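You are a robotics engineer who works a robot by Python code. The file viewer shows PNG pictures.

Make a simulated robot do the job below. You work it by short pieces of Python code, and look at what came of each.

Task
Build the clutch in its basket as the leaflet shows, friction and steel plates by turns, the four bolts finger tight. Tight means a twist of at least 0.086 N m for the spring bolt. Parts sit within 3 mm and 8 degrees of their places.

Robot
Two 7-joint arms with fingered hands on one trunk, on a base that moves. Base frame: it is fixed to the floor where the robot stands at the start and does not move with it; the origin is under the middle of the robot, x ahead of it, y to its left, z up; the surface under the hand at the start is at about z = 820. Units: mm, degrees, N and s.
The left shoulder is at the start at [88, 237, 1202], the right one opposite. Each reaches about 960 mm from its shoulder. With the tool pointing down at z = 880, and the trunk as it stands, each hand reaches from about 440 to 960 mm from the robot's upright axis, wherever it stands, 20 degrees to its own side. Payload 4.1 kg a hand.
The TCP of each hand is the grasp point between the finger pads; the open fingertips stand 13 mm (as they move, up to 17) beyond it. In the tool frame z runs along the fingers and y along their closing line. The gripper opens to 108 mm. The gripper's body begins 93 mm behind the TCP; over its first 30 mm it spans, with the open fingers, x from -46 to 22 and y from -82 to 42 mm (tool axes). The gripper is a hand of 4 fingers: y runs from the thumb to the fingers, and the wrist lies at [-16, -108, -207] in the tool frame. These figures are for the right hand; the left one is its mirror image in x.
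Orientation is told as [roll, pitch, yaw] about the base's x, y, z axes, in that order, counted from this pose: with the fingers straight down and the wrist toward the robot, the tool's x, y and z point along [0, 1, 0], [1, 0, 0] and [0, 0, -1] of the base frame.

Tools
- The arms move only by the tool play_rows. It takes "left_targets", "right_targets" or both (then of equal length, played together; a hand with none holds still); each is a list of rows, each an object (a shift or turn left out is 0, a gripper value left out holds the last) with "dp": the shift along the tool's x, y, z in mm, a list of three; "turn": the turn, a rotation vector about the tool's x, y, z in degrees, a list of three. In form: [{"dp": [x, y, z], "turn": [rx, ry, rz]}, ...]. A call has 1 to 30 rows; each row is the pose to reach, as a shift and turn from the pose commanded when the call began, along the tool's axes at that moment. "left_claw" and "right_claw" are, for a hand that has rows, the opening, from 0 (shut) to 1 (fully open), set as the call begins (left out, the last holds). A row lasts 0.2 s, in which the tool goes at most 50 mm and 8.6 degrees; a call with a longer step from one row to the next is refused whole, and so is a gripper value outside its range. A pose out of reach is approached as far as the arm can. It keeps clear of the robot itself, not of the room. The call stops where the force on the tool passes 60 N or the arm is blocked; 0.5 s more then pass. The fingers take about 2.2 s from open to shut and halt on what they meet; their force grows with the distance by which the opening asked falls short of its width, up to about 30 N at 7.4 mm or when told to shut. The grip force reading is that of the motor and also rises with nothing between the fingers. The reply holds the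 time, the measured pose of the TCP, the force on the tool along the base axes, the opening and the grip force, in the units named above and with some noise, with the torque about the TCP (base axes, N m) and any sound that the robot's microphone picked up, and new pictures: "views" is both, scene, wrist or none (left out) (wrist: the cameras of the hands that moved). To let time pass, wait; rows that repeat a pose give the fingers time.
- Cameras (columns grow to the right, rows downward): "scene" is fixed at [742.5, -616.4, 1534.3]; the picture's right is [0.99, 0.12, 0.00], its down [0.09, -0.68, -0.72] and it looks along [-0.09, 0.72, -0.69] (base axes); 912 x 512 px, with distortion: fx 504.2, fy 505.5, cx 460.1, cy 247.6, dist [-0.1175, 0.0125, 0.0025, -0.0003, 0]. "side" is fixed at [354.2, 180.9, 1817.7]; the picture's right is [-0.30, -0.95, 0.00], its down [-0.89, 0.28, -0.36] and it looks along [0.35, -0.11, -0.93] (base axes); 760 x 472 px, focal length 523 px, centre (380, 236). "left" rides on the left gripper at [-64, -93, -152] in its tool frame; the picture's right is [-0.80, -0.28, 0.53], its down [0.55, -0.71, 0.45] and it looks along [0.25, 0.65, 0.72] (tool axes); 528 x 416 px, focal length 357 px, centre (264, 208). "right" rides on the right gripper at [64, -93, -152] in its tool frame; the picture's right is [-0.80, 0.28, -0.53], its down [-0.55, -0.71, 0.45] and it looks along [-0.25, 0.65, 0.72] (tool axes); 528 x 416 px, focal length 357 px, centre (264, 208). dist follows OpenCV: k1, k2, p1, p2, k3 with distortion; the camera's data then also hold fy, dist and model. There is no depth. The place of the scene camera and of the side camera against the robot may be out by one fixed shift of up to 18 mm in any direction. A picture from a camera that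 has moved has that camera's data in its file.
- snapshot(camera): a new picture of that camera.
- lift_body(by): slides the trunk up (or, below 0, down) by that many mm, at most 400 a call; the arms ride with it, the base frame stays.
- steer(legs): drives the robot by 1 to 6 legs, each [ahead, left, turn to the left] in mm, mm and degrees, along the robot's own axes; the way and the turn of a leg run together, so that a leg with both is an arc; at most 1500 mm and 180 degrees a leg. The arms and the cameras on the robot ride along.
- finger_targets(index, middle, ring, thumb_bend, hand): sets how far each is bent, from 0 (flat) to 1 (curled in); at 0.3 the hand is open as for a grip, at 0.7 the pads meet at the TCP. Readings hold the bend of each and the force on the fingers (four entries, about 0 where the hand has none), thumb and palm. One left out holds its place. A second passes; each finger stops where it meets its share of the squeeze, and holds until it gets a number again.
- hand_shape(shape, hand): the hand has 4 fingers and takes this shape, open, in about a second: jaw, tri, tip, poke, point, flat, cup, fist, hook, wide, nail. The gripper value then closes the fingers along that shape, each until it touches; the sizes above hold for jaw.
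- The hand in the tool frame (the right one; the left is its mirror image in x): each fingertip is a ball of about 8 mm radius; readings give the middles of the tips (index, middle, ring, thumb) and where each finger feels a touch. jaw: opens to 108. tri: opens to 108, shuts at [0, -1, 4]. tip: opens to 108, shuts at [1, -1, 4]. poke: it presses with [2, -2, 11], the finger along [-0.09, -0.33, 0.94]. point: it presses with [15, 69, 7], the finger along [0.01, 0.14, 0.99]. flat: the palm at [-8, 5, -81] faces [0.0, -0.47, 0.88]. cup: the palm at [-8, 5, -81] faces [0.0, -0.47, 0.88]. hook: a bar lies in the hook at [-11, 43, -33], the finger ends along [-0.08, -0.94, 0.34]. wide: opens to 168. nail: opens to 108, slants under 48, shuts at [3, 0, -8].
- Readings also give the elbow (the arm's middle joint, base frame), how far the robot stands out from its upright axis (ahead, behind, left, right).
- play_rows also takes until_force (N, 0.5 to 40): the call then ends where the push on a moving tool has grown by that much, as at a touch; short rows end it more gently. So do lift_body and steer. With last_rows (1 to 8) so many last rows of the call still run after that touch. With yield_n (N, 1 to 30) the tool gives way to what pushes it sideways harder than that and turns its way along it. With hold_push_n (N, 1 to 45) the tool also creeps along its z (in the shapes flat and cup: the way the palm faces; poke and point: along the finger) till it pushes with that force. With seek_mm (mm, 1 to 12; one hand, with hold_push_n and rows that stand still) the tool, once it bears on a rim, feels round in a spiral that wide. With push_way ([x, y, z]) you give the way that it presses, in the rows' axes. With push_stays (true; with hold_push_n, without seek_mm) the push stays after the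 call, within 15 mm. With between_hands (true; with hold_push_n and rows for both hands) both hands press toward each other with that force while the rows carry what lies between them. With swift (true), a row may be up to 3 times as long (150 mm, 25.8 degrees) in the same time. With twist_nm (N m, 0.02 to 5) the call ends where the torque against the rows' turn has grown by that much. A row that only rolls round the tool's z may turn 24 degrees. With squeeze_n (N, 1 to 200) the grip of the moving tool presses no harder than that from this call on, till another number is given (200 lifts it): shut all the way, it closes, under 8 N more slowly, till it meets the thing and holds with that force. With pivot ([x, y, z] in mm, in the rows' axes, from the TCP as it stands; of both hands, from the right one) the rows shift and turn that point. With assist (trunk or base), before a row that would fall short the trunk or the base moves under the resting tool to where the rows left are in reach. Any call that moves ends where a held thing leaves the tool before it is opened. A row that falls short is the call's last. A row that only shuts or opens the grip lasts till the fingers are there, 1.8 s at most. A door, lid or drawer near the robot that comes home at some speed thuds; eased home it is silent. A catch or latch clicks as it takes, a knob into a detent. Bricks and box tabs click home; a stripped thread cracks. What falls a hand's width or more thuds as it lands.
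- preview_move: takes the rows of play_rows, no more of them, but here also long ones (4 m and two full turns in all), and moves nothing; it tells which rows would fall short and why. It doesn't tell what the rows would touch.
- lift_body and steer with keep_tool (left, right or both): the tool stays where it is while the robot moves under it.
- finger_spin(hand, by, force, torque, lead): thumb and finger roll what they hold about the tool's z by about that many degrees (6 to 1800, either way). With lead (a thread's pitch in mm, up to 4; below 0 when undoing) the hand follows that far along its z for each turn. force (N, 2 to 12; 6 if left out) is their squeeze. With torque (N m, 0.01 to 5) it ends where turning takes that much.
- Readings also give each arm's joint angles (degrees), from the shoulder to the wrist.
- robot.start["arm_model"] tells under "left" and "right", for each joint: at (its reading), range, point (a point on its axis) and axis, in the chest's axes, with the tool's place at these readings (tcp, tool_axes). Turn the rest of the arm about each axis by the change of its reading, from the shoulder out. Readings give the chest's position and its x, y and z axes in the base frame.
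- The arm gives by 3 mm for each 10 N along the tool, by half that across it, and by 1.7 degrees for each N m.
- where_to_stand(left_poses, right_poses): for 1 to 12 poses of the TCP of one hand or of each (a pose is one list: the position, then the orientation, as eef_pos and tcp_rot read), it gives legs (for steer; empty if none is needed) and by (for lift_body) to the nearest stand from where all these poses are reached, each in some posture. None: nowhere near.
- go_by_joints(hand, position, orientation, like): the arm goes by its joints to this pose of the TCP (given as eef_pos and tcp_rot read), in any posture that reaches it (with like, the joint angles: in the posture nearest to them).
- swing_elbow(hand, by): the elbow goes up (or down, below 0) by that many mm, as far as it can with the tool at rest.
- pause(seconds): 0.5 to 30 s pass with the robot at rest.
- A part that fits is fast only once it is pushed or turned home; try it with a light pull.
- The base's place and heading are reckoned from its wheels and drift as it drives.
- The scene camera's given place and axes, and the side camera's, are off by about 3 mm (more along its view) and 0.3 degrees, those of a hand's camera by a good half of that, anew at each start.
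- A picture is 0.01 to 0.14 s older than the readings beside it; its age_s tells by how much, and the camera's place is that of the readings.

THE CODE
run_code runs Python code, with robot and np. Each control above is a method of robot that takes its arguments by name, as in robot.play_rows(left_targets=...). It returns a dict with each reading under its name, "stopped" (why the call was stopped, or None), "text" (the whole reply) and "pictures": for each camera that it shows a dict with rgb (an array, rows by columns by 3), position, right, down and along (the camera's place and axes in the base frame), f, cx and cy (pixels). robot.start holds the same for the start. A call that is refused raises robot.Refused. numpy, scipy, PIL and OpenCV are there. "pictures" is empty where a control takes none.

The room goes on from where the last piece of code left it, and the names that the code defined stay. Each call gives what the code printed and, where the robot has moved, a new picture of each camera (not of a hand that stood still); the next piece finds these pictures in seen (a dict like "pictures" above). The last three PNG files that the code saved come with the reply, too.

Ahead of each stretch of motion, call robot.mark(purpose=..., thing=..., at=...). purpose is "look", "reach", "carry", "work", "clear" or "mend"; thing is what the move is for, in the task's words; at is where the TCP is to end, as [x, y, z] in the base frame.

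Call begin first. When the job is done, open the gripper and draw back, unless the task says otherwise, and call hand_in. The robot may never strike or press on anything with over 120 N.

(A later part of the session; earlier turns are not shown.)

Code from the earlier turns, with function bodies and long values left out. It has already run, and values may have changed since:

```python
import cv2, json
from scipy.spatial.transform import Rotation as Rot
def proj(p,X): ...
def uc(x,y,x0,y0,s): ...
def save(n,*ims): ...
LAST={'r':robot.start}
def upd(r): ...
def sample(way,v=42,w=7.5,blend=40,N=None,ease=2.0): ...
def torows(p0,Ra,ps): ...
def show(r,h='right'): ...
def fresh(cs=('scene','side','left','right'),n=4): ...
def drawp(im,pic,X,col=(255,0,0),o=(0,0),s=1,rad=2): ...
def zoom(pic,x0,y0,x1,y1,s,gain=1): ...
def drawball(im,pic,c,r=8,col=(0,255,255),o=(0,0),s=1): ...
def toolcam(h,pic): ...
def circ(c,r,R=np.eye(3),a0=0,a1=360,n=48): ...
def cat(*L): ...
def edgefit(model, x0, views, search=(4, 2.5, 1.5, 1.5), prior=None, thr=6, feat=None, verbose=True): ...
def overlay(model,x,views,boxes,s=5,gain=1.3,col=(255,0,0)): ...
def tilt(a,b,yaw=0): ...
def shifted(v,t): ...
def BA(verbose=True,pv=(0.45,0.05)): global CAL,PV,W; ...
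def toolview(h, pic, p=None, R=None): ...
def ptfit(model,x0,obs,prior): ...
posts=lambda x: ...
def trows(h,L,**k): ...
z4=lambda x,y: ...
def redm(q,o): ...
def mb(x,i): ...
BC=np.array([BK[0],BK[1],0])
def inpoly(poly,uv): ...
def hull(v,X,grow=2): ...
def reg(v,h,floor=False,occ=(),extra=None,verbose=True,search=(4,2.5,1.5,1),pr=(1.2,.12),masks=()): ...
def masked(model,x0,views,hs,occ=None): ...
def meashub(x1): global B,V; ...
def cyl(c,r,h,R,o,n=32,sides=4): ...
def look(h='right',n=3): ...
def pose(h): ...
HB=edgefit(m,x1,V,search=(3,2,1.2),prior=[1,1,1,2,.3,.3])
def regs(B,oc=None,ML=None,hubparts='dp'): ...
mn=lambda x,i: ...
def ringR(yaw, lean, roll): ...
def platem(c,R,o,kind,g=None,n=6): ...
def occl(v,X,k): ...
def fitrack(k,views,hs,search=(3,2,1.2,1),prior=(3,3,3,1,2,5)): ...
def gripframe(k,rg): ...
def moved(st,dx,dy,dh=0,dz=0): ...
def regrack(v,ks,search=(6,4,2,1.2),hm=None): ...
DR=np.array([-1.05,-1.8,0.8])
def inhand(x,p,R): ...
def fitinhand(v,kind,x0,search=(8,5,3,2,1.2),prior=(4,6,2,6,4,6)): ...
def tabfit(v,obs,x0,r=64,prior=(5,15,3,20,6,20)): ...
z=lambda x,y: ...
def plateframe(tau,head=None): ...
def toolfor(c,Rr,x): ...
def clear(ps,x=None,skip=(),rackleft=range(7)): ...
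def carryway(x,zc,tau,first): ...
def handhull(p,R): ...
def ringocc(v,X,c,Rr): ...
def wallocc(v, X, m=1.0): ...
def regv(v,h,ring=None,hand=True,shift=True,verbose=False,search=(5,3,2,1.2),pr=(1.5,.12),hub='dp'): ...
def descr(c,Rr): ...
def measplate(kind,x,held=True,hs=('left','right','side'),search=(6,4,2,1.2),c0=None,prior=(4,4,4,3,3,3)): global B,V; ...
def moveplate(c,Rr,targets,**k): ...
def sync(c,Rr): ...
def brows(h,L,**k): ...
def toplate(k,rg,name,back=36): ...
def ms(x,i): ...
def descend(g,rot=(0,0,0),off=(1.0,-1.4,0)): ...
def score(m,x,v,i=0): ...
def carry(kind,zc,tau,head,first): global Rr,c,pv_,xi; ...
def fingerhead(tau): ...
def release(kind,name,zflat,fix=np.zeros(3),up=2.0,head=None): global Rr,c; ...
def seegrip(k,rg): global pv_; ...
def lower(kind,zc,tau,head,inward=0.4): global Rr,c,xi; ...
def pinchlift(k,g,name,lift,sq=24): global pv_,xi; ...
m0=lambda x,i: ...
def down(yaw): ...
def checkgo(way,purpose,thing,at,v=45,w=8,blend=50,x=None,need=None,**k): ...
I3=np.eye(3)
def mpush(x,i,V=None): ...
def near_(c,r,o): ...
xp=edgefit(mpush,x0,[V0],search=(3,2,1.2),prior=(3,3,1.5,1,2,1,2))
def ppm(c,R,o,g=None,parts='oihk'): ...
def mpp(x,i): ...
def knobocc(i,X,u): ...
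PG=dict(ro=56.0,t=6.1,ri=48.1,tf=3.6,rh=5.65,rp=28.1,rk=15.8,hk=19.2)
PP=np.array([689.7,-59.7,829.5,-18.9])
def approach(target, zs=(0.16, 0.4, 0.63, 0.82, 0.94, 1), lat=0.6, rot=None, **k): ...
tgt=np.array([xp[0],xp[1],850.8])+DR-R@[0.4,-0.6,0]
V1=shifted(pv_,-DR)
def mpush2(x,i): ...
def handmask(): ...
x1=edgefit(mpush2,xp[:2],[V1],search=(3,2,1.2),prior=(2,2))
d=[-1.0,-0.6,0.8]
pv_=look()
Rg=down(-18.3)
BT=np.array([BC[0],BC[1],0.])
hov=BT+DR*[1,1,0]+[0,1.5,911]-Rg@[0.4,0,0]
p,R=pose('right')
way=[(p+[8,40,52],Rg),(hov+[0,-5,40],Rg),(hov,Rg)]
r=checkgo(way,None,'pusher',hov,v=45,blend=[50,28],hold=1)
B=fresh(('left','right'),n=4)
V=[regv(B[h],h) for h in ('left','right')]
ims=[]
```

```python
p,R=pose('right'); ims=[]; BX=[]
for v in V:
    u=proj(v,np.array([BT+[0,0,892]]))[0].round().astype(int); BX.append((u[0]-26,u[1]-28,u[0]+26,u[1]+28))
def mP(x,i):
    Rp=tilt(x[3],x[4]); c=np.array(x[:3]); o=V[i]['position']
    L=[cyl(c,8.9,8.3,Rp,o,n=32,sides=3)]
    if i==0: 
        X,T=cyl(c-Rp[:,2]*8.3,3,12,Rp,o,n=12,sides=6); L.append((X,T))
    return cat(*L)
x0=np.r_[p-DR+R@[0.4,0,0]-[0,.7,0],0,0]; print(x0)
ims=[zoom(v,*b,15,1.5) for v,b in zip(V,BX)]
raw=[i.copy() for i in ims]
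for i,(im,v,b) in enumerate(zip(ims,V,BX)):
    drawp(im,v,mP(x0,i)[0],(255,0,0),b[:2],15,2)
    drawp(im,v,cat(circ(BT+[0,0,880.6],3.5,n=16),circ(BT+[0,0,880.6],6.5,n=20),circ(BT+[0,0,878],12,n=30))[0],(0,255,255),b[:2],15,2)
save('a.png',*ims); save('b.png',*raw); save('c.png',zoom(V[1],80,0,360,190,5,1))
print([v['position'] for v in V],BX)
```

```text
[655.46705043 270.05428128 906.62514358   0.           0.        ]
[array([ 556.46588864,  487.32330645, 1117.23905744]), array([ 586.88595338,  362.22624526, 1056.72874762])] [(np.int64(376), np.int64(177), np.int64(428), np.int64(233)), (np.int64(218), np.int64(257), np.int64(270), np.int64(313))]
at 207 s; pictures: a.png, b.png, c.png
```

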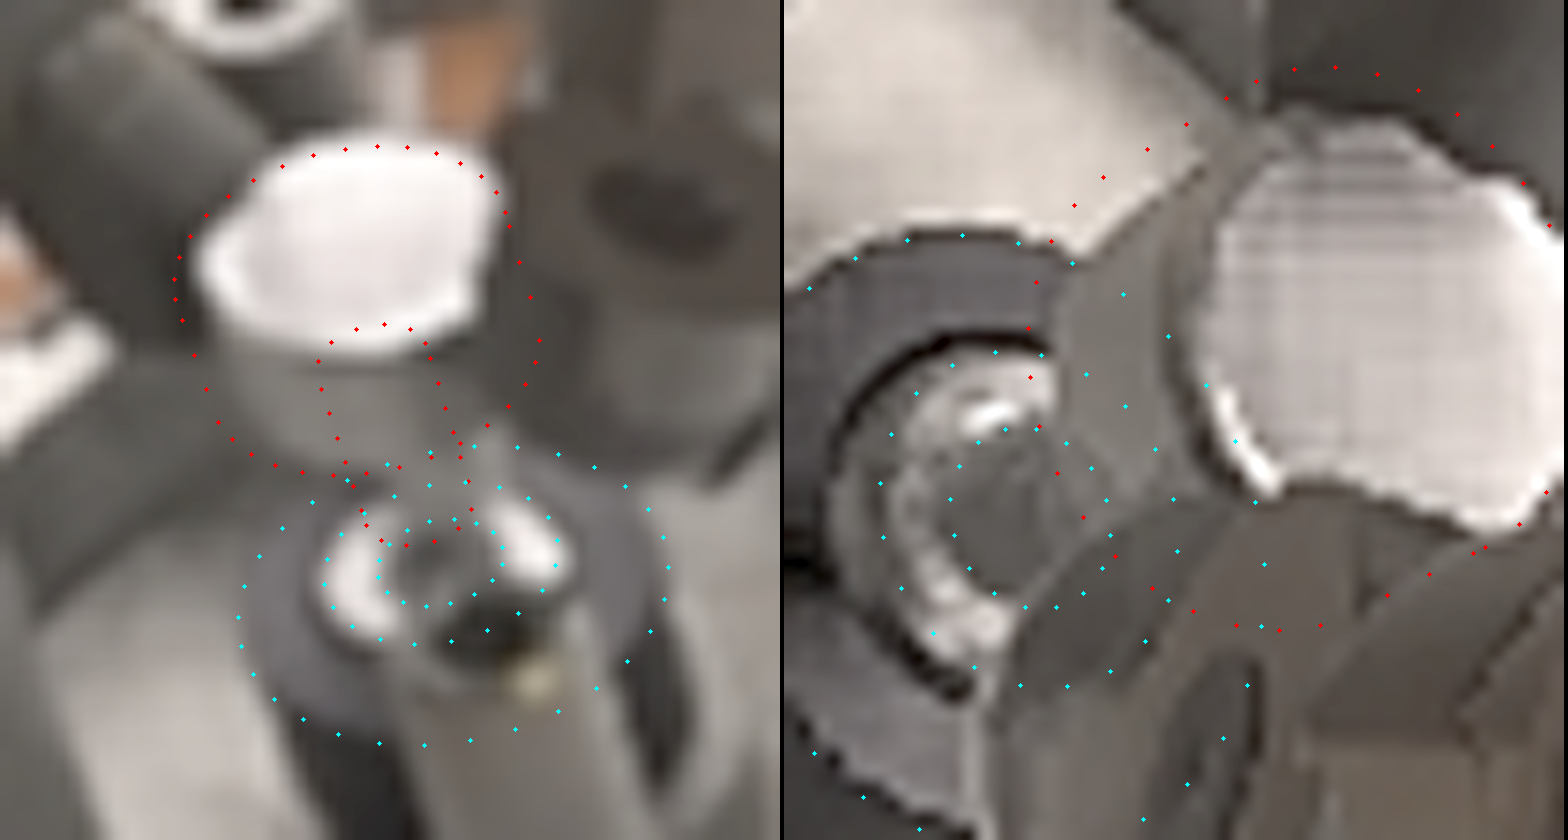

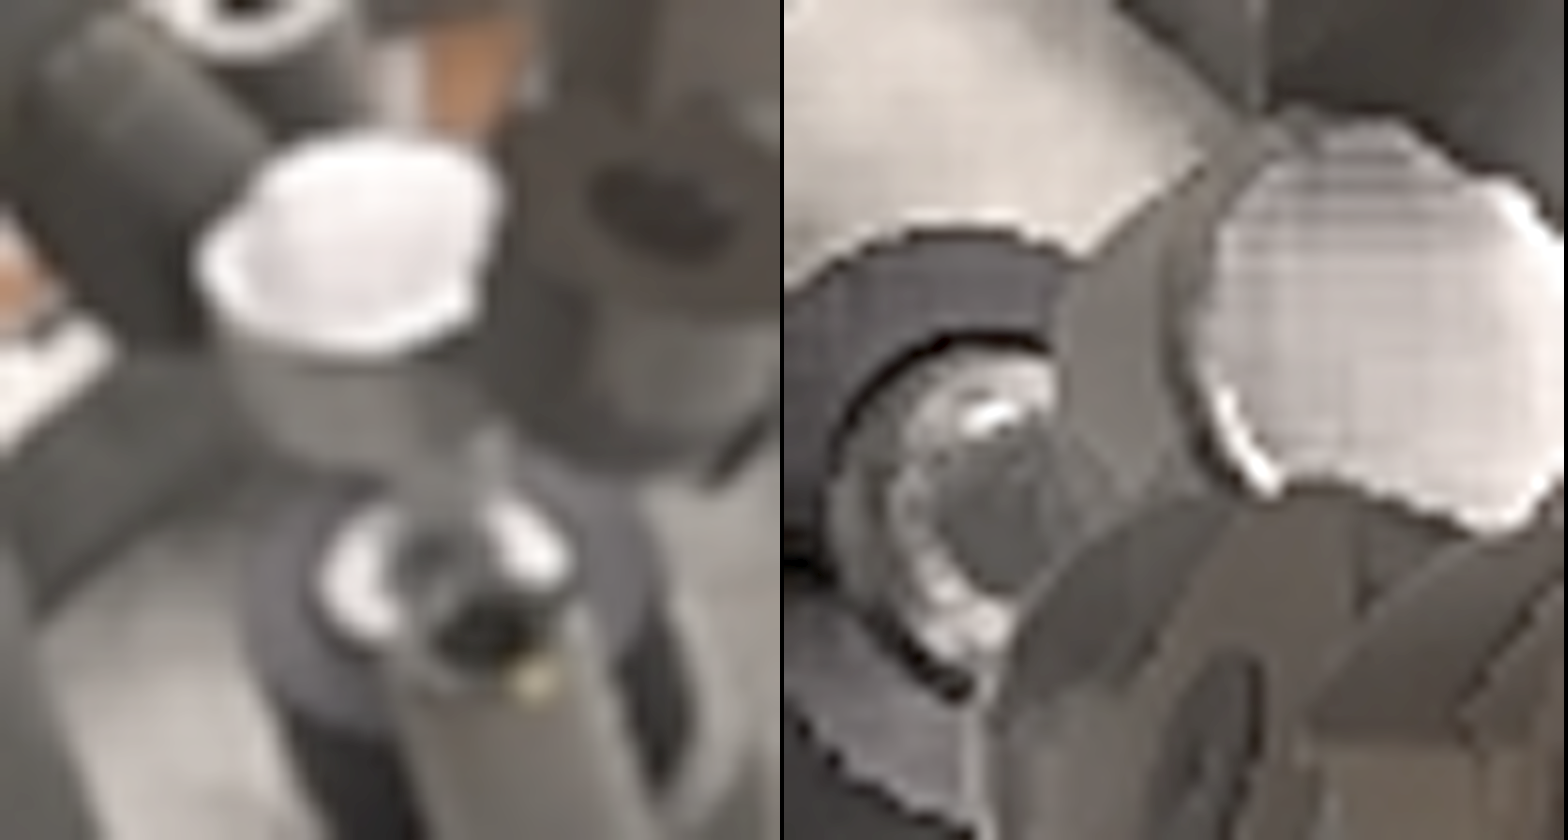

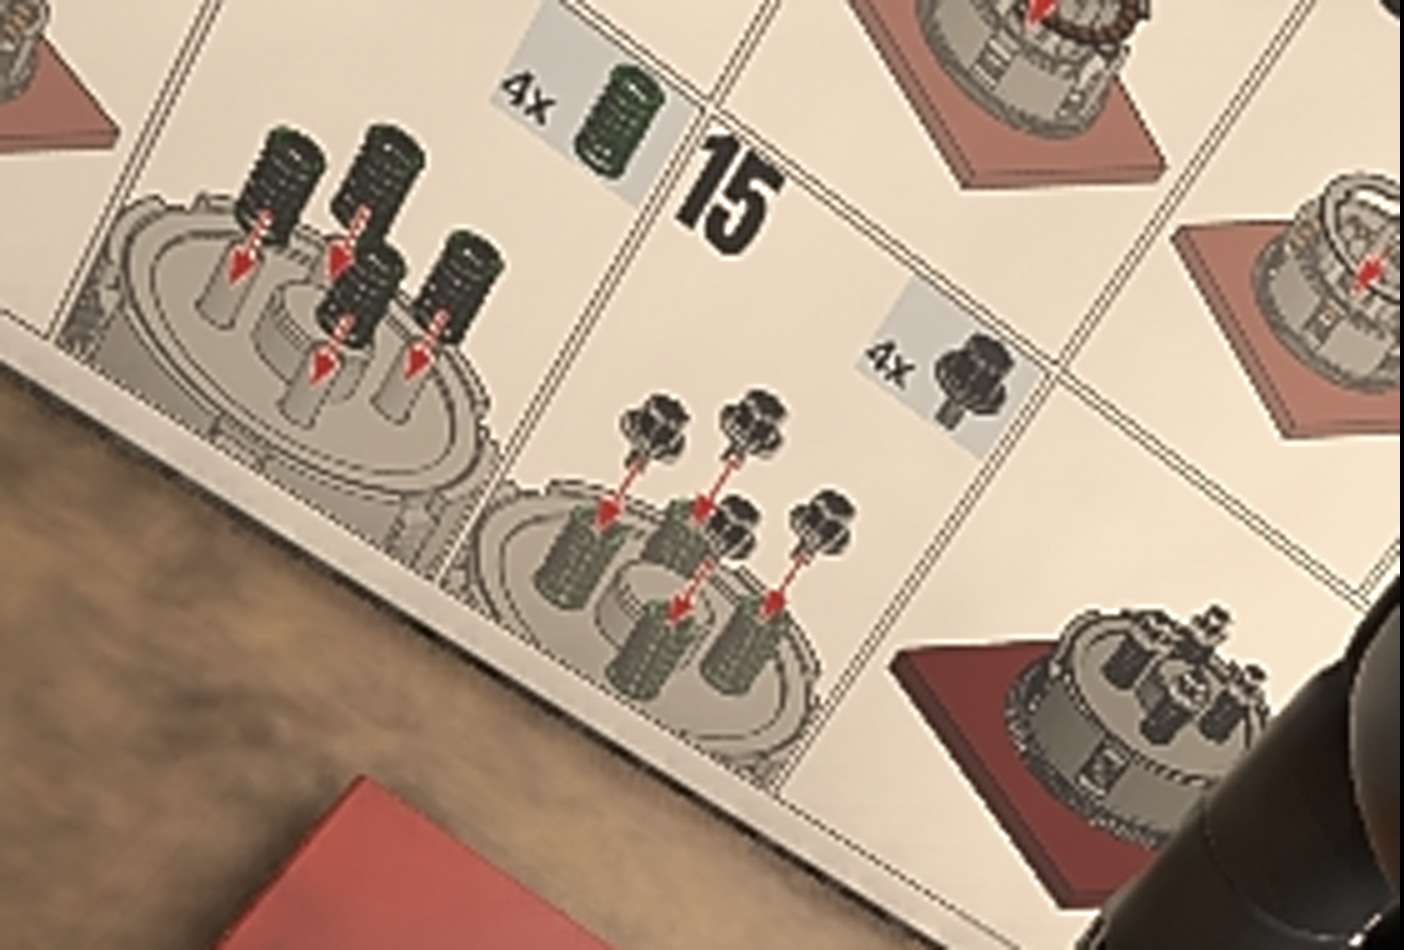

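```python
def polyz(pts,b,s,dx=0): return np.array([uc(x-dx,y,b[0],b[1],s) for x,y in pts])
OC=[[polyz([(480,100),(780,0),(780,500),(600,480),(500,420),(460,340)],BX[0],15),polyz([(0,0),(200,0),(300,150),(215,235),(0,240)],BX[0],15)],
    [polyz([(1000,620),(1100,520),(1300,470),(1490,530),(1600,500),(1700,840),(1000,840)],BX[1],15,784),polyz([(1250,0),(1600,0),(1490,170),(1400,160),(1250,130)],BX[1],15,784)]]
def mP(x,i):
    Rp=tilt(x[3],x[4]); c=np.array(x[:3]); o=V[i]['position']
    return cyl(c,8.75,8.3,Rp,o,n=40,sides=3)
x0=np.r_[655.0,269.3,906.9,0,0]
mm=masked(mP,x0,V,['l','r'],lambda i,X,u:np.any([inpoly(P_,u) for P_ in OC[i]],0))
xP=edgefit(mm,x0,V,search=(3,2,1.2),prior=(2,2,.7,3,3),thr=4)
# shaft and collar in each view
for i in range(2):
    def ms_(x,j): return cat(circ(BT+[x[0],x[1],880.6],6.5,n=30),circ(BT+[x[0],x[1],878],12,n=40))
    def oc(j,X,u):
        b=inpoly(hull(V[i],np.vstack([circ(xP[:3],9)[0],circ(xP[:3]-[0,0,8.3],9)[0]]),1),u)|np.any([inpoly(P_,u) for P_ in OC[i]],0)
        for q in posts(HB):
            if (V[i]['position']-BT)[:2]@(q-BT)[:2]>0: b|=inpoly(hull(V[i],np.vstack([circ(q,4.5)[0],circ(q-[0,0,40],4.5)[0]]),1),u)
        return b
    edgefit(masked(ms_,[0,0],[V[i]],['x'],oc),np.zeros(2),[V[i]],search=(2,1.2),prior=(1,1),thr=4)
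ims=overlay(mm,xP,V,BX,15,1.5); tip=xP[:3]-tilt(xP[3],xP[4])[:,2]*20.5
for im,v,b in zip(ims,V,BX): drawp(im,v,circ(tip,3,n=12)[0],(0,255,0),b[:2],15,2)
save('a.png',*ims); print('top',xP[:3]-BT,'tip',tip-BT, 'in tool',R.T@(xP[:3]+DR-p))
```

```text
fit [654.23 269.57 906.74  -2.44  -0.51] n [27, 21] med 0.17
fit [0.04 0.03] n [43] med 0.21
fit [ 0.59 -0.43] n [30] med 0.23
top [ -1.44132435   0.56611045 906.74153363] tip [ -1.25755969  -0.30784841 886.26099588] in tool [-1.11407794 -0.79933715 -0.11046837]
at 207 s; pictures: a.png
```

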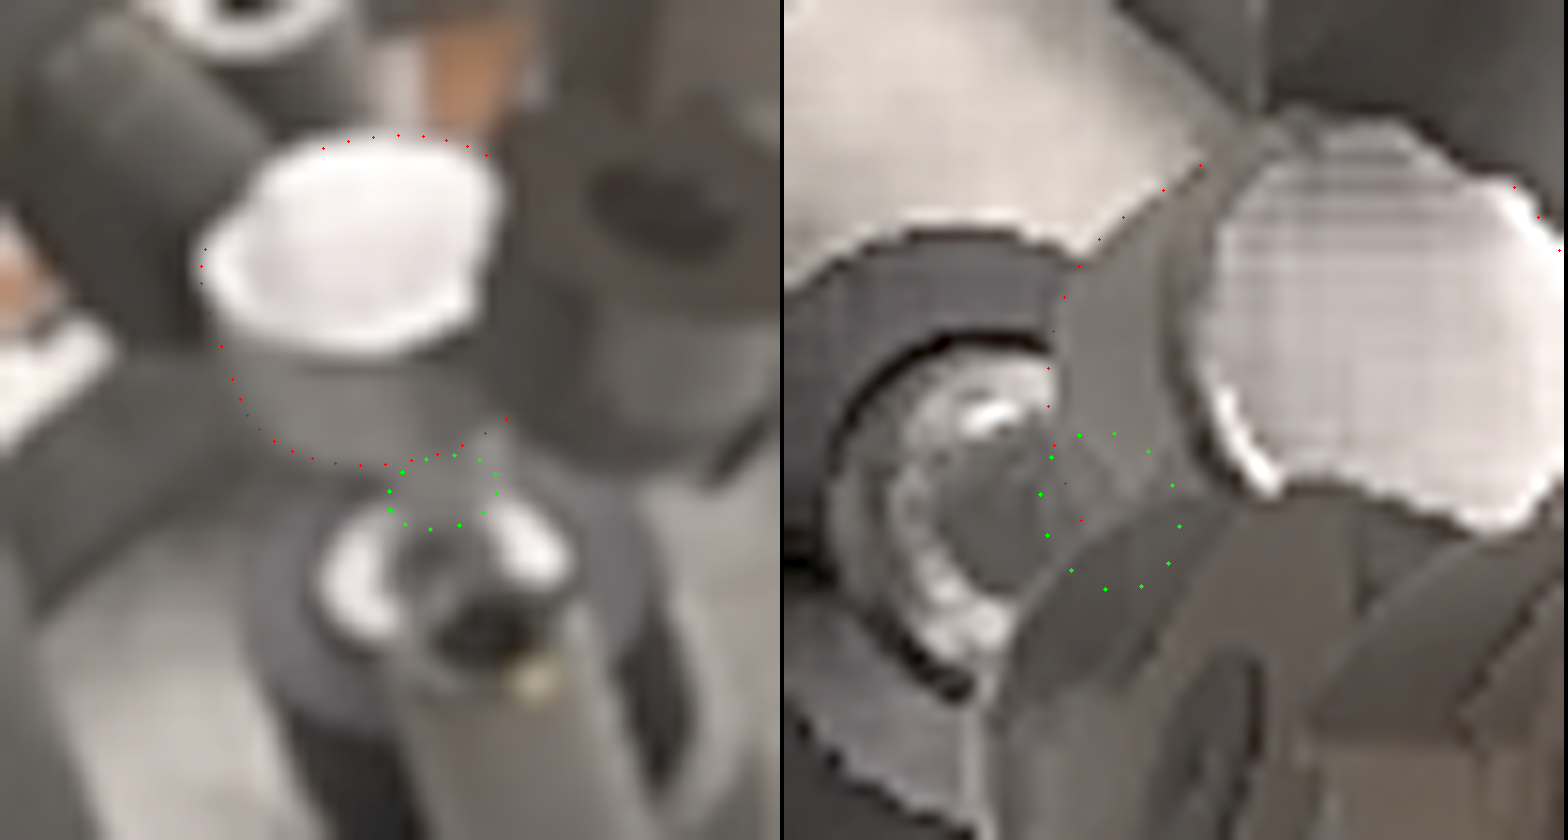

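```python
p0,R=pose('right')
r=brows('right',[[1.1,-0.1,-1.5],[1.1,-0.1,-4],[1.1,-0.1,-7],[1.1,-0.2,-10],[1.1,-0.3,-13],[1.1,-0.3,-16],[1.1,-0.3,-18.2]],until_force=2.5)
p,R=pose('right'); print(p-p0)
B=fresh(('left','right'),n=4); V=[regv(B[h],h) for h in ('left','right')]
ims=[zoom(v,b[0]-8,b[1]-8,b[2]+8,b[3]+8,11,1.5) for v,b in zip(V,BX)]; x0=np.r_[xP[:3]+p-p0,0,0]
for i in range(2): drawp(ims[i],V[i],mP(x0,i)[0],(255,0,0),(BX[i][0]-8,BX[i][1]-8),11,1)
save('a.png',*ims); print(x0-np.r_[BT,0,0])
```

```text
t 209.7 stop stopped in row 7 (right hand): the force on the tool changed by as much as was asked; the commanded pose now lies on the row's line, as far along as the tool got | right [656.1, 268.8, 891.5] [-0.2, 0.1, -18.3] F [-1.4, 0.5, 2.5] M [0.02, 0.01, 0.01] w 16.0 gf 7.8 [6.5, 0.0, 0.0, 0.0, 7.0, 0.1]
    ["right joints allow a turn about the tool's z of: [40.0, -80.0]", "stopped in row 7 (right hand): the force on the tool changed by as much as was asked; the commanded pose now lies on the row's line, as far along as the tool got"]
[  1.95044098   0.60527257 -16.19503179]
[  0.50911663   1.17138302 890.54650183   0.           0.        ]
at 210 s; pictures: scene, right, side, a.png
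```

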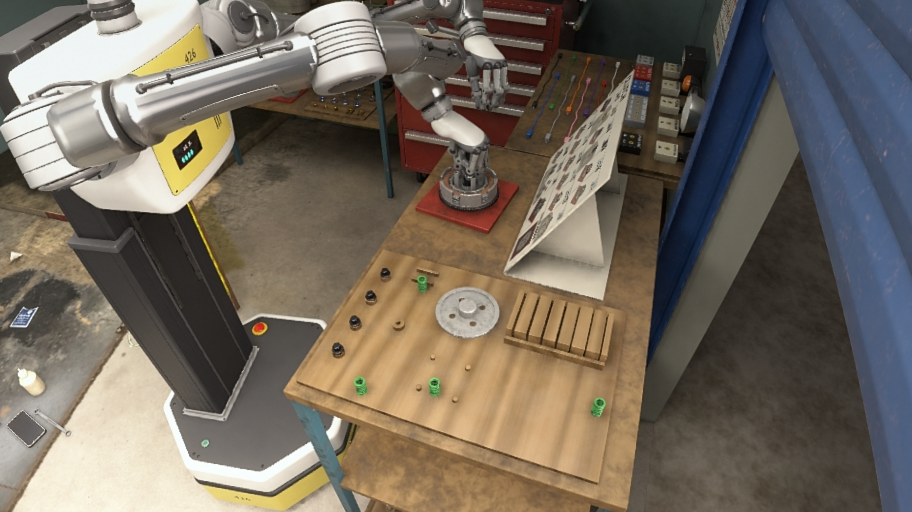

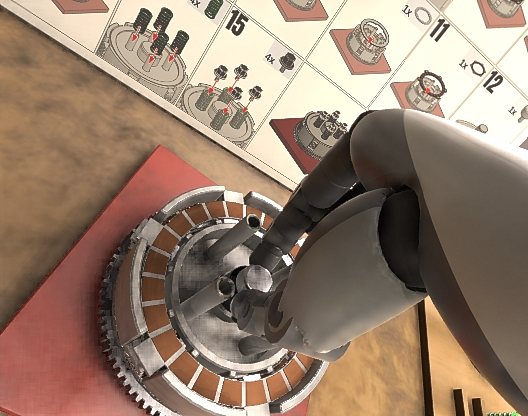

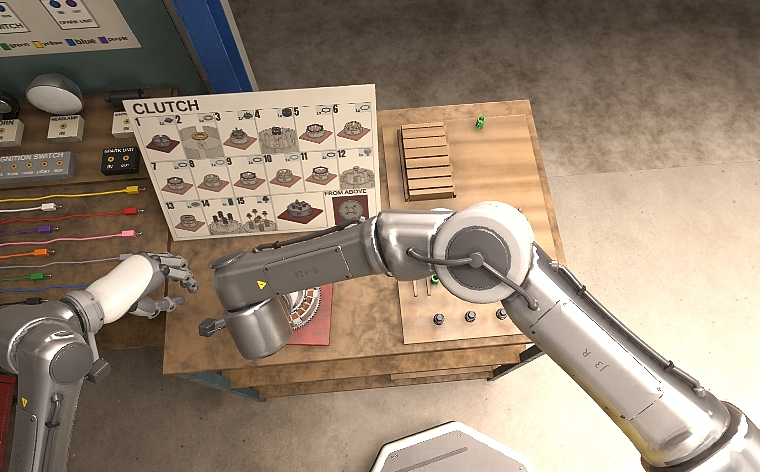

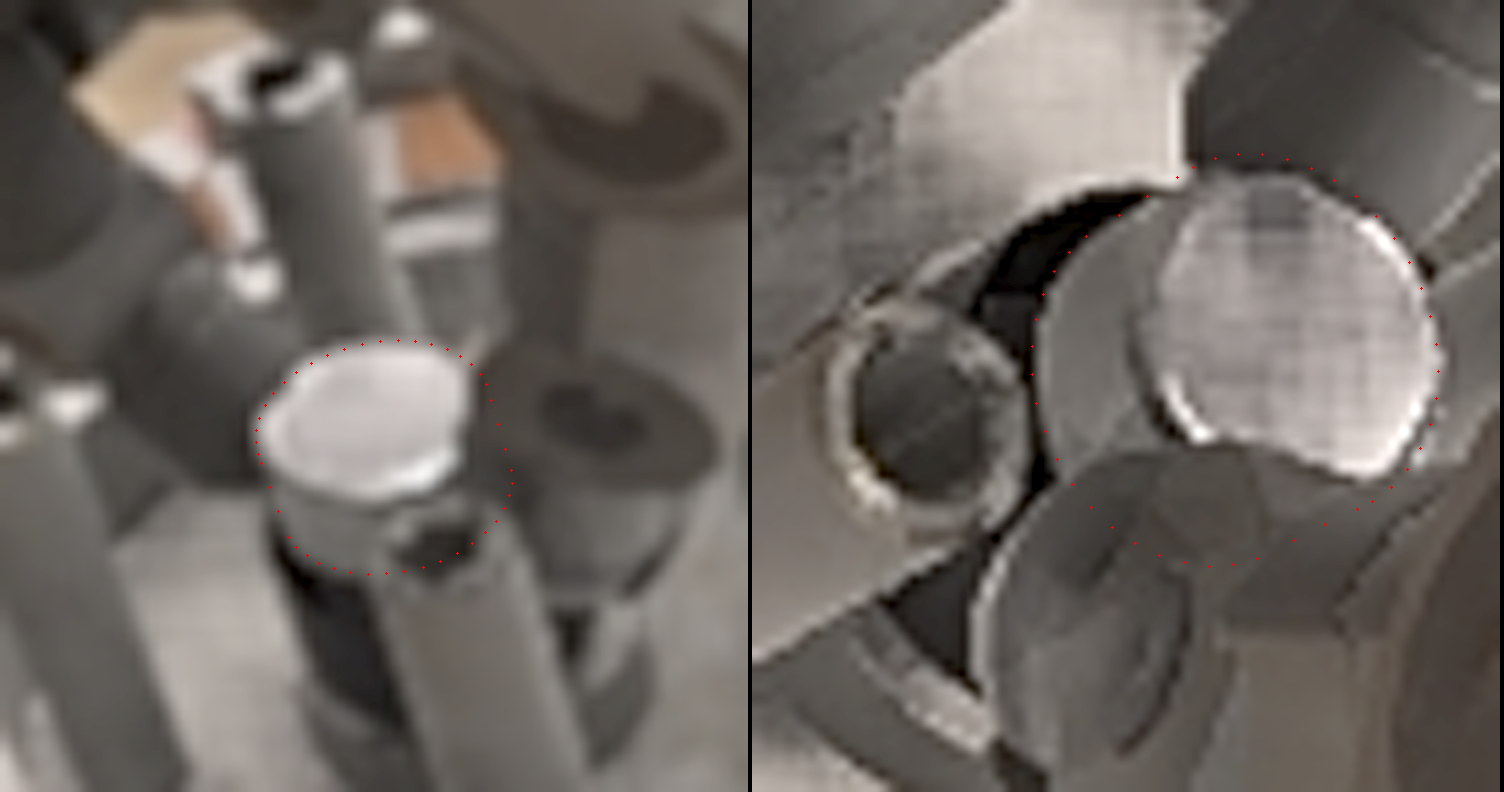

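```python
robot.mark(purpose='work',thing='pusher',at=[655.6,268.6,889.5])
p0,R=pose('right')
r=brows('right',[[-.4,0,-1],[-.5,0,-2],[-.5,0,-3]],until_force=4.5)
p,R=pose('right'); print(p-p0, r['right_fingertips'])
B=fresh(('left','right'),n=4); V=[regv(B[h],h) for h in ('left','right')]
x0=np.r_[x0[:3]+p-p0,0,0]
def occP(i,X,u):
    if i==0: return inpoly(polyz([(480,330),(780,330),(780,700),(380,700),(380,510),(460,490)],(BX[0][0]-8,BX[0][1]-8),11),u)|inpoly(polyz([(100,250),(330,250),(330,345),(270,400),(100,400)],(BX[0][0]-8,BX[0][1]-8),11),u)
    return inpoly(OC[1][0],u)|inpoly(OC[1][1],u)
mm=masked(mP,x0,V,['l','r'],occP); xP2=edgefit(mm,x0,V,search=(2,1.2),prior=(2,2,2,.5,.5),thr=4); print(xP2[:3]-BT)
save('a.png',*overlay(mm,xP2,V,[(b[0]-8,b[1]-8,b[2]+8,b[3]+8) for b in BX],11,1.5))
```

```text
t 211.2 stop stopped in row 3 (right hand): the force on the tool changed by as much as was asked; the commanded pose now lies on the row's line, as far along as the tool got | right [656.3, 268.6, 891.2] [-0.2, 0.1, -18.3] F [-0.8, 0.5, 2.6] M [0.02, 0.0, 0.01] w 16.8 gf 8.1 [6.5, 0.0, 0.0, 0.0, 7.1, 0.0]
    ["right joints allow a turn about the tool's z of: [40.0, -80.0]", "stopped in row 3 (right hand): the force on the tool changed by as much as was asked; the commanded pose now lies on the row's line, as far along as the tool got"]
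[ 0.21400064 -0.15032959 -0.29363479] [[0.7, 14.6, 4.3], [-9.0, -1.8, -63.0], [-27.3, -4.3, -70.9], [-0.1, -14.7, 3.1]]
fit [656.68 269.18 889.05  -0.31  -0.18] n [25, 21] med 0.14
[  1.00752815   0.17829446 889.05459216]
at 211 s; pictures: scene, side, a.png
```

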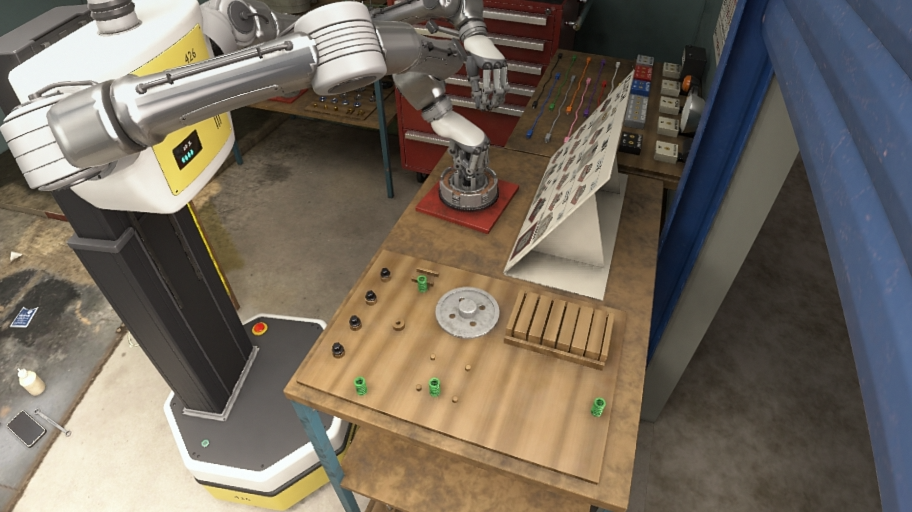

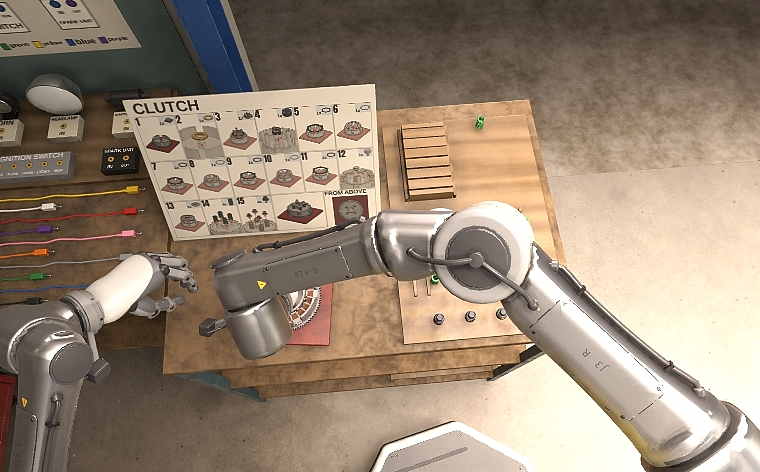

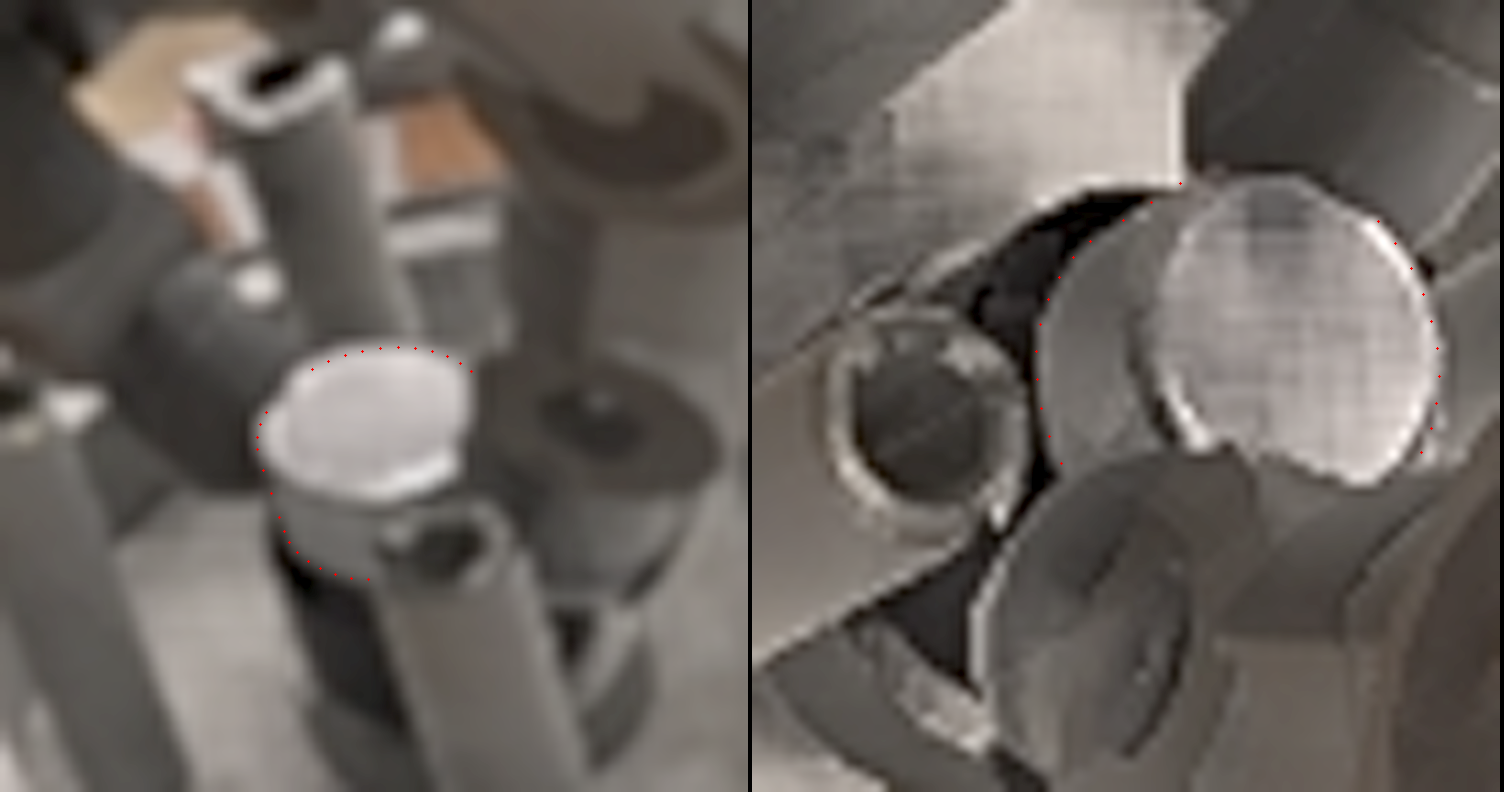

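```python
def leave(thing,claw,zs=(0,0.5,4,12,24),lat=(0,0)):
    p,R=pose('right'); robot.mark(purpose='clear',thing=thing,at=(p+[0,0,zs[-1]]).round(1).tolist())
    return brows('right',[[lat[0],lat[1],z_] for z_ in zs],claw=claw)
def goafter(pre,way,marks,claw,v=45,w=8,blend=40,ease=2.0,**k):
    # a few slow rows (base-frame shifts), then flowing on along the way, in one call
    p,R=pose('right'); ps=[(p+np.array(d,float),R) for d in pre]; ps+=sample([ps[-1]]+way,v=v,w=w,blend=blend,ease=ease)
    cl=clear(ps[len(pre):],rackleft=[]); print(len(ps),cl); rows=torows(p,R,ps)
    t=robot.preview_move(right_targets=rows)['text']; print(t.split('\n')[0]); assert t.startswith('every') and cl['hand-leaflet']>20 and cl['hand-lefthand']>30,t
    robot.mark(**marks); r=upd(robot.play_rows(right_targets=rows,right_claw=claw,**k)); show(r); print(r['right_fingertips'],r['right_joint angles'],r['right_elbow']); return r
r=leave('pusher',0.30,zs=(0,0.5,5,15,30))
DB=np.array([-1.2,0.3,0.8])   # reading frame minus world, at the board
Rg=down(PP[3]); pg=PP[:3]+[0,0,17]+DB-Rg@[-0.6,-0.5,0]; hov=pg+[0,0,42]; p,R=pose('right')
B=fresh(('left','right'),n=3); V=[regv(B[h],h) for h in ('left','right')]
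x0=np.r_[BT+[0,0,889],0,0]; mm=masked(mP,x0,V,['l','right']); xP2=edgefit(mm,x0,V,search=(2,1.2),prior=(2,2,2,.5,.5),thr=4); print(xP2[:3]-BT)
save('b.png',*overlay(mm,xP2,V,[(b[0]-18,b[1]-8,b[2]+8,b[3]+18) for b in BX],10,1.5))
way=[(p+[2,-25,22],Rg),(hov+[0,45,25],Rg),(hov,Rg)]
r=checkgo(way,'reach','pressure plate',pg,blend=[25,40],claw=0.44)
pv_=look(); save('a.png',zoom(pv_,100,190,340,416,5,1.0))
```

```text
t 213.7 stop None | right [655.2, 269.1, 919.6] [-0.2, 0.0, -18.3] F [0.1, 0.0, -0.7] M [-0.01, 0.03, 0.02] w 34.9 gf 0.0 [0.1, 0.1, 0.0, 0.0, 0.1, 0.0]
    ["right joints allow a turn about the tool's z of: [50.0, -80.0]"]
fit [655.36 269.8  889.82  -0.05  -6.37] n [45, 26] med 0.17
[ -0.30813976   0.79958708 889.82206135]
10 {'hand-leaflet': 75, 'hand-rack': 1110, 'hand-table': 20, 'hand-lefthand': 76, 'hand-posts': 16}
every row is in reach
t 216.1 stop None | right [689.8, -61.8, 889.9] [-0.2, 0.1, -18.9] F [0.4, 0.7, -0.6] M [-0.01, 0.01, -0.03] w 46.5 gf 0.1 [0.1, 0.1, 0.1, 0.0, 0.0, 0.1]
    ["right joints allow a turn about the tool's z of: [300.0, -150.0]"]
[[0.1, 31.3, 4.9], [-10.3, -3.9, -51.0], [-26.8, -7.6, -59.8], [-3.4, -32.5, 2.8]] [104.9, 41.5, -115.7, 103.5, -118.5, 60.7, -64.6] [519.6, -273.4, 1331.9]
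at 216 s; pictures: scene, right, side, b.png, a.png
```

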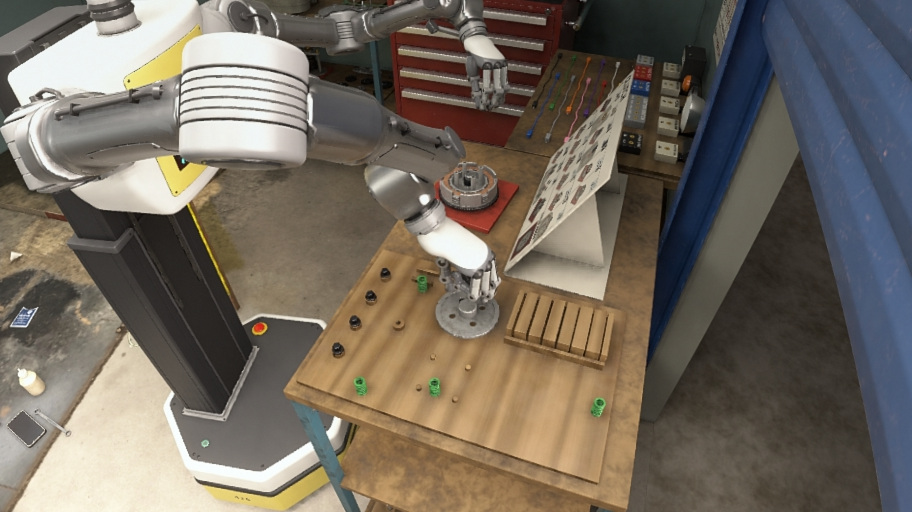

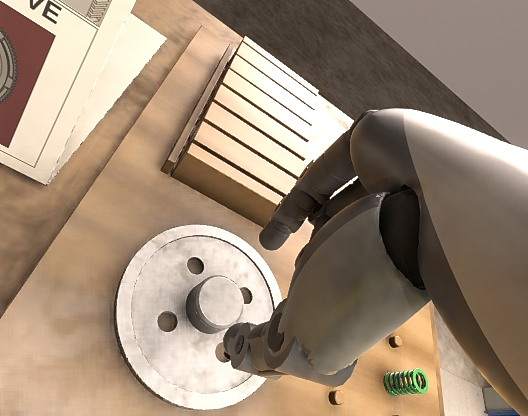

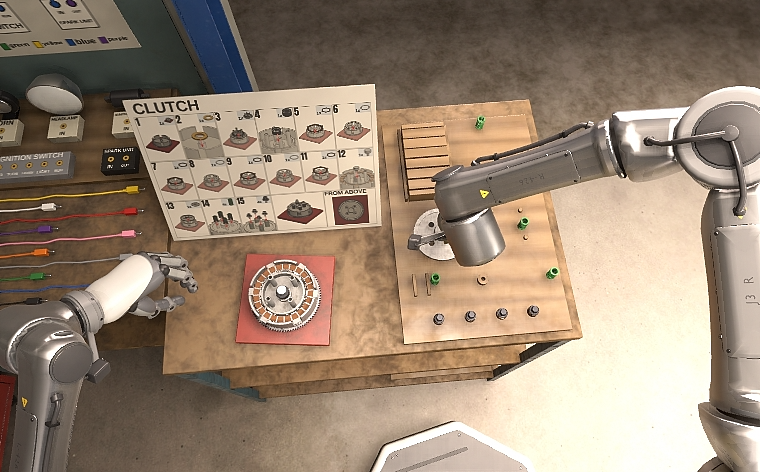

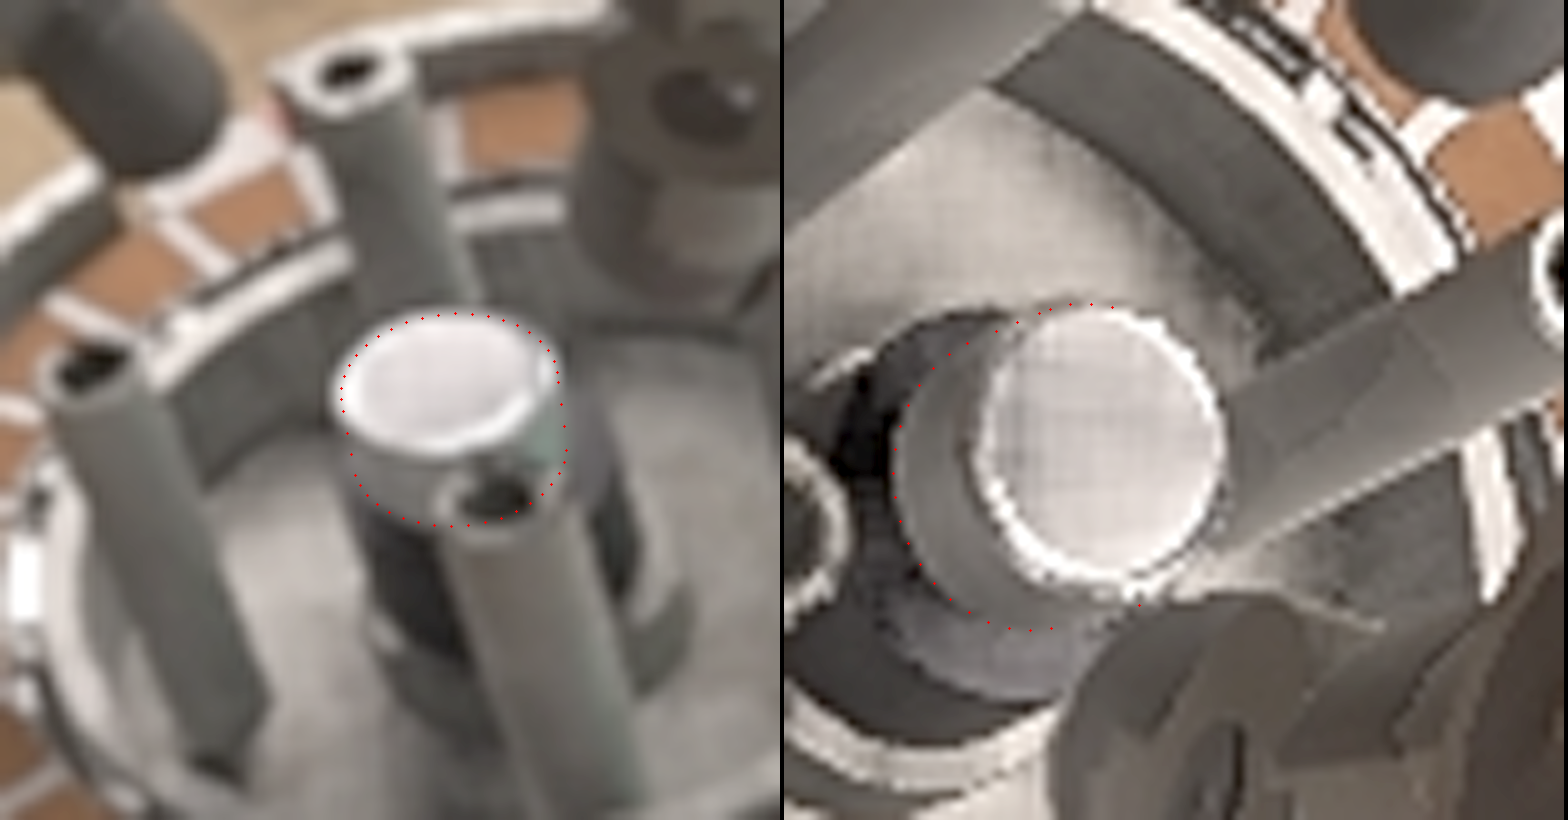

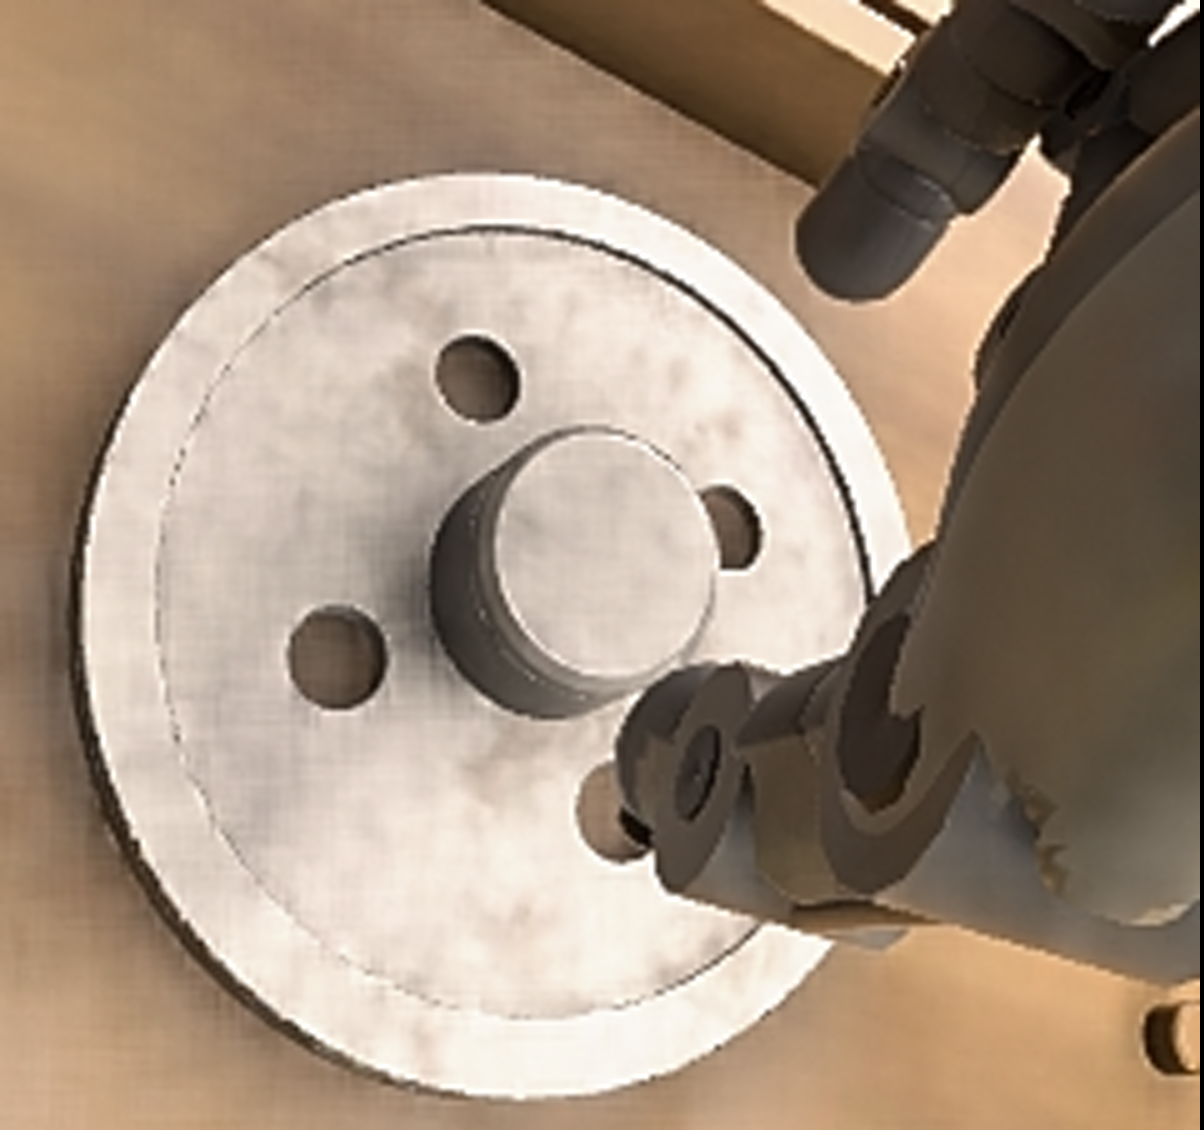

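```python
def fingermask(pv,grow=3):
    # outline of thumb and index in the right hand camera, from the tip readings
    p,R=pose('right'); T=np.array(LAST['r']['right_fingertips']); ti,th=T[0],T[3]; tc=toolcam('right',pv)
    def ball(c,r):
        d=np.array(c)-tc['position']; d/=np.linalg.norm(d); a=np.cross(d,[0,.1,1]); a/=np.linalg.norm(a); b=np.cross(d,a); an=np.linspace(0,6.3,20)
        return np.array(c)+r*(np.cos(an)[:,None]*a+np.sin(an)[:,None]*b)
    A=hull(tc,np.vstack([ball(ti,7),ball(ti+[1,13,-15],9),ball(ti+[2,25,-45],11)]),grow)
    Bm=hull(tc,np.vstack([ball(th,8),ball(th+[0,-9,-6],8),ball(th+[-2,-13,-22],10.5)]),grow)
    u=proj(tc,np.array([th]))[0]
    C=np.array([u+[28,-22],u+[40,-42],u+[50,-82],[340,130],[370,105],[528,100],[528,416],[420,320],u+[110,50],u+[40,42],u+[20,20]])
    return [A,Bm,C]
def infm(M,u): return np.any([inpoly(P_,u) for P_ in M],0)
FM=fingermask(pv_)
def fitpp(v,x0,M,prior=(3,3,2,.5,.5,3),free=False):
    def m(x,i): return ppm(x[:3],tilt(x[3],x[4],x[5]),v['position'],PG,'oihk')
    def oc(i,X,u):
        Rp=tilt(x0[3],x0[4],x0[5]); c=np.array(x0[:3]); hl=hull(v,np.vstack([circ(c+Rp[:,2]*PG['hk'],PG['rk'],Rp)[0],circ(c+Rp[:,2]*PG['tf'],PG['rk'],Rp)[0]]),2)
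        return infm(M,u)|(inpoly(hl,u)&(np.linalg.norm(((X-c)@Rp)[:,:2],axis=1)>20))
    mm=masked(m,x0,[v],['x'],oc); return edgefit(mm,x0,[v],search=(5,3,2,1.2),prior=prior),mm
p,R=pose('right'); xr,mm=fitpp(pv_,np.r_[PP[:3]+DB,0,0,PP[3]],FM)
im=overlay(mm,xr,[pv_],[(100,190,340,416)],4,.8)[0]
for P_ in FM: cv2.polylines(im,[((P_-[100,190])*4).astype(np.int32)],True,(0,255,0),1)
print('plate bottom in tool',R.T@(xr[:3]-p))
B=fresh(('left','side','scene'),n=6); Vl=regv(B['left'],'left',hand=False)
def mP2(x,i): return cat(cyl(np.array([x[0],x[1],x[2]-.8]),8.9,7.5,I3,Vl['position'],n=40,sides=3))
xx=edgefit(mP2,BT+[0,0,889],[Vl],search=(2,1.2),prior=(.4,.4,2),thr=4); print(xx-BT)
save('a.png',im,*overlay(mP2,xx,[Vl],[(376,185,428,235)],12))
```

```text
fit [689.21 -58.96 829.75  -0.06  -0.05 -19.08] n [155] med 0.19
plate bottom in tool [ 1.86045543 -1.8442203  59.24605725]
fit [655.56 270.53 891.11] n [41] med 0.26
[ -0.11509321   1.52883146 891.11194089]
at 216 s; pictures: a.png
```

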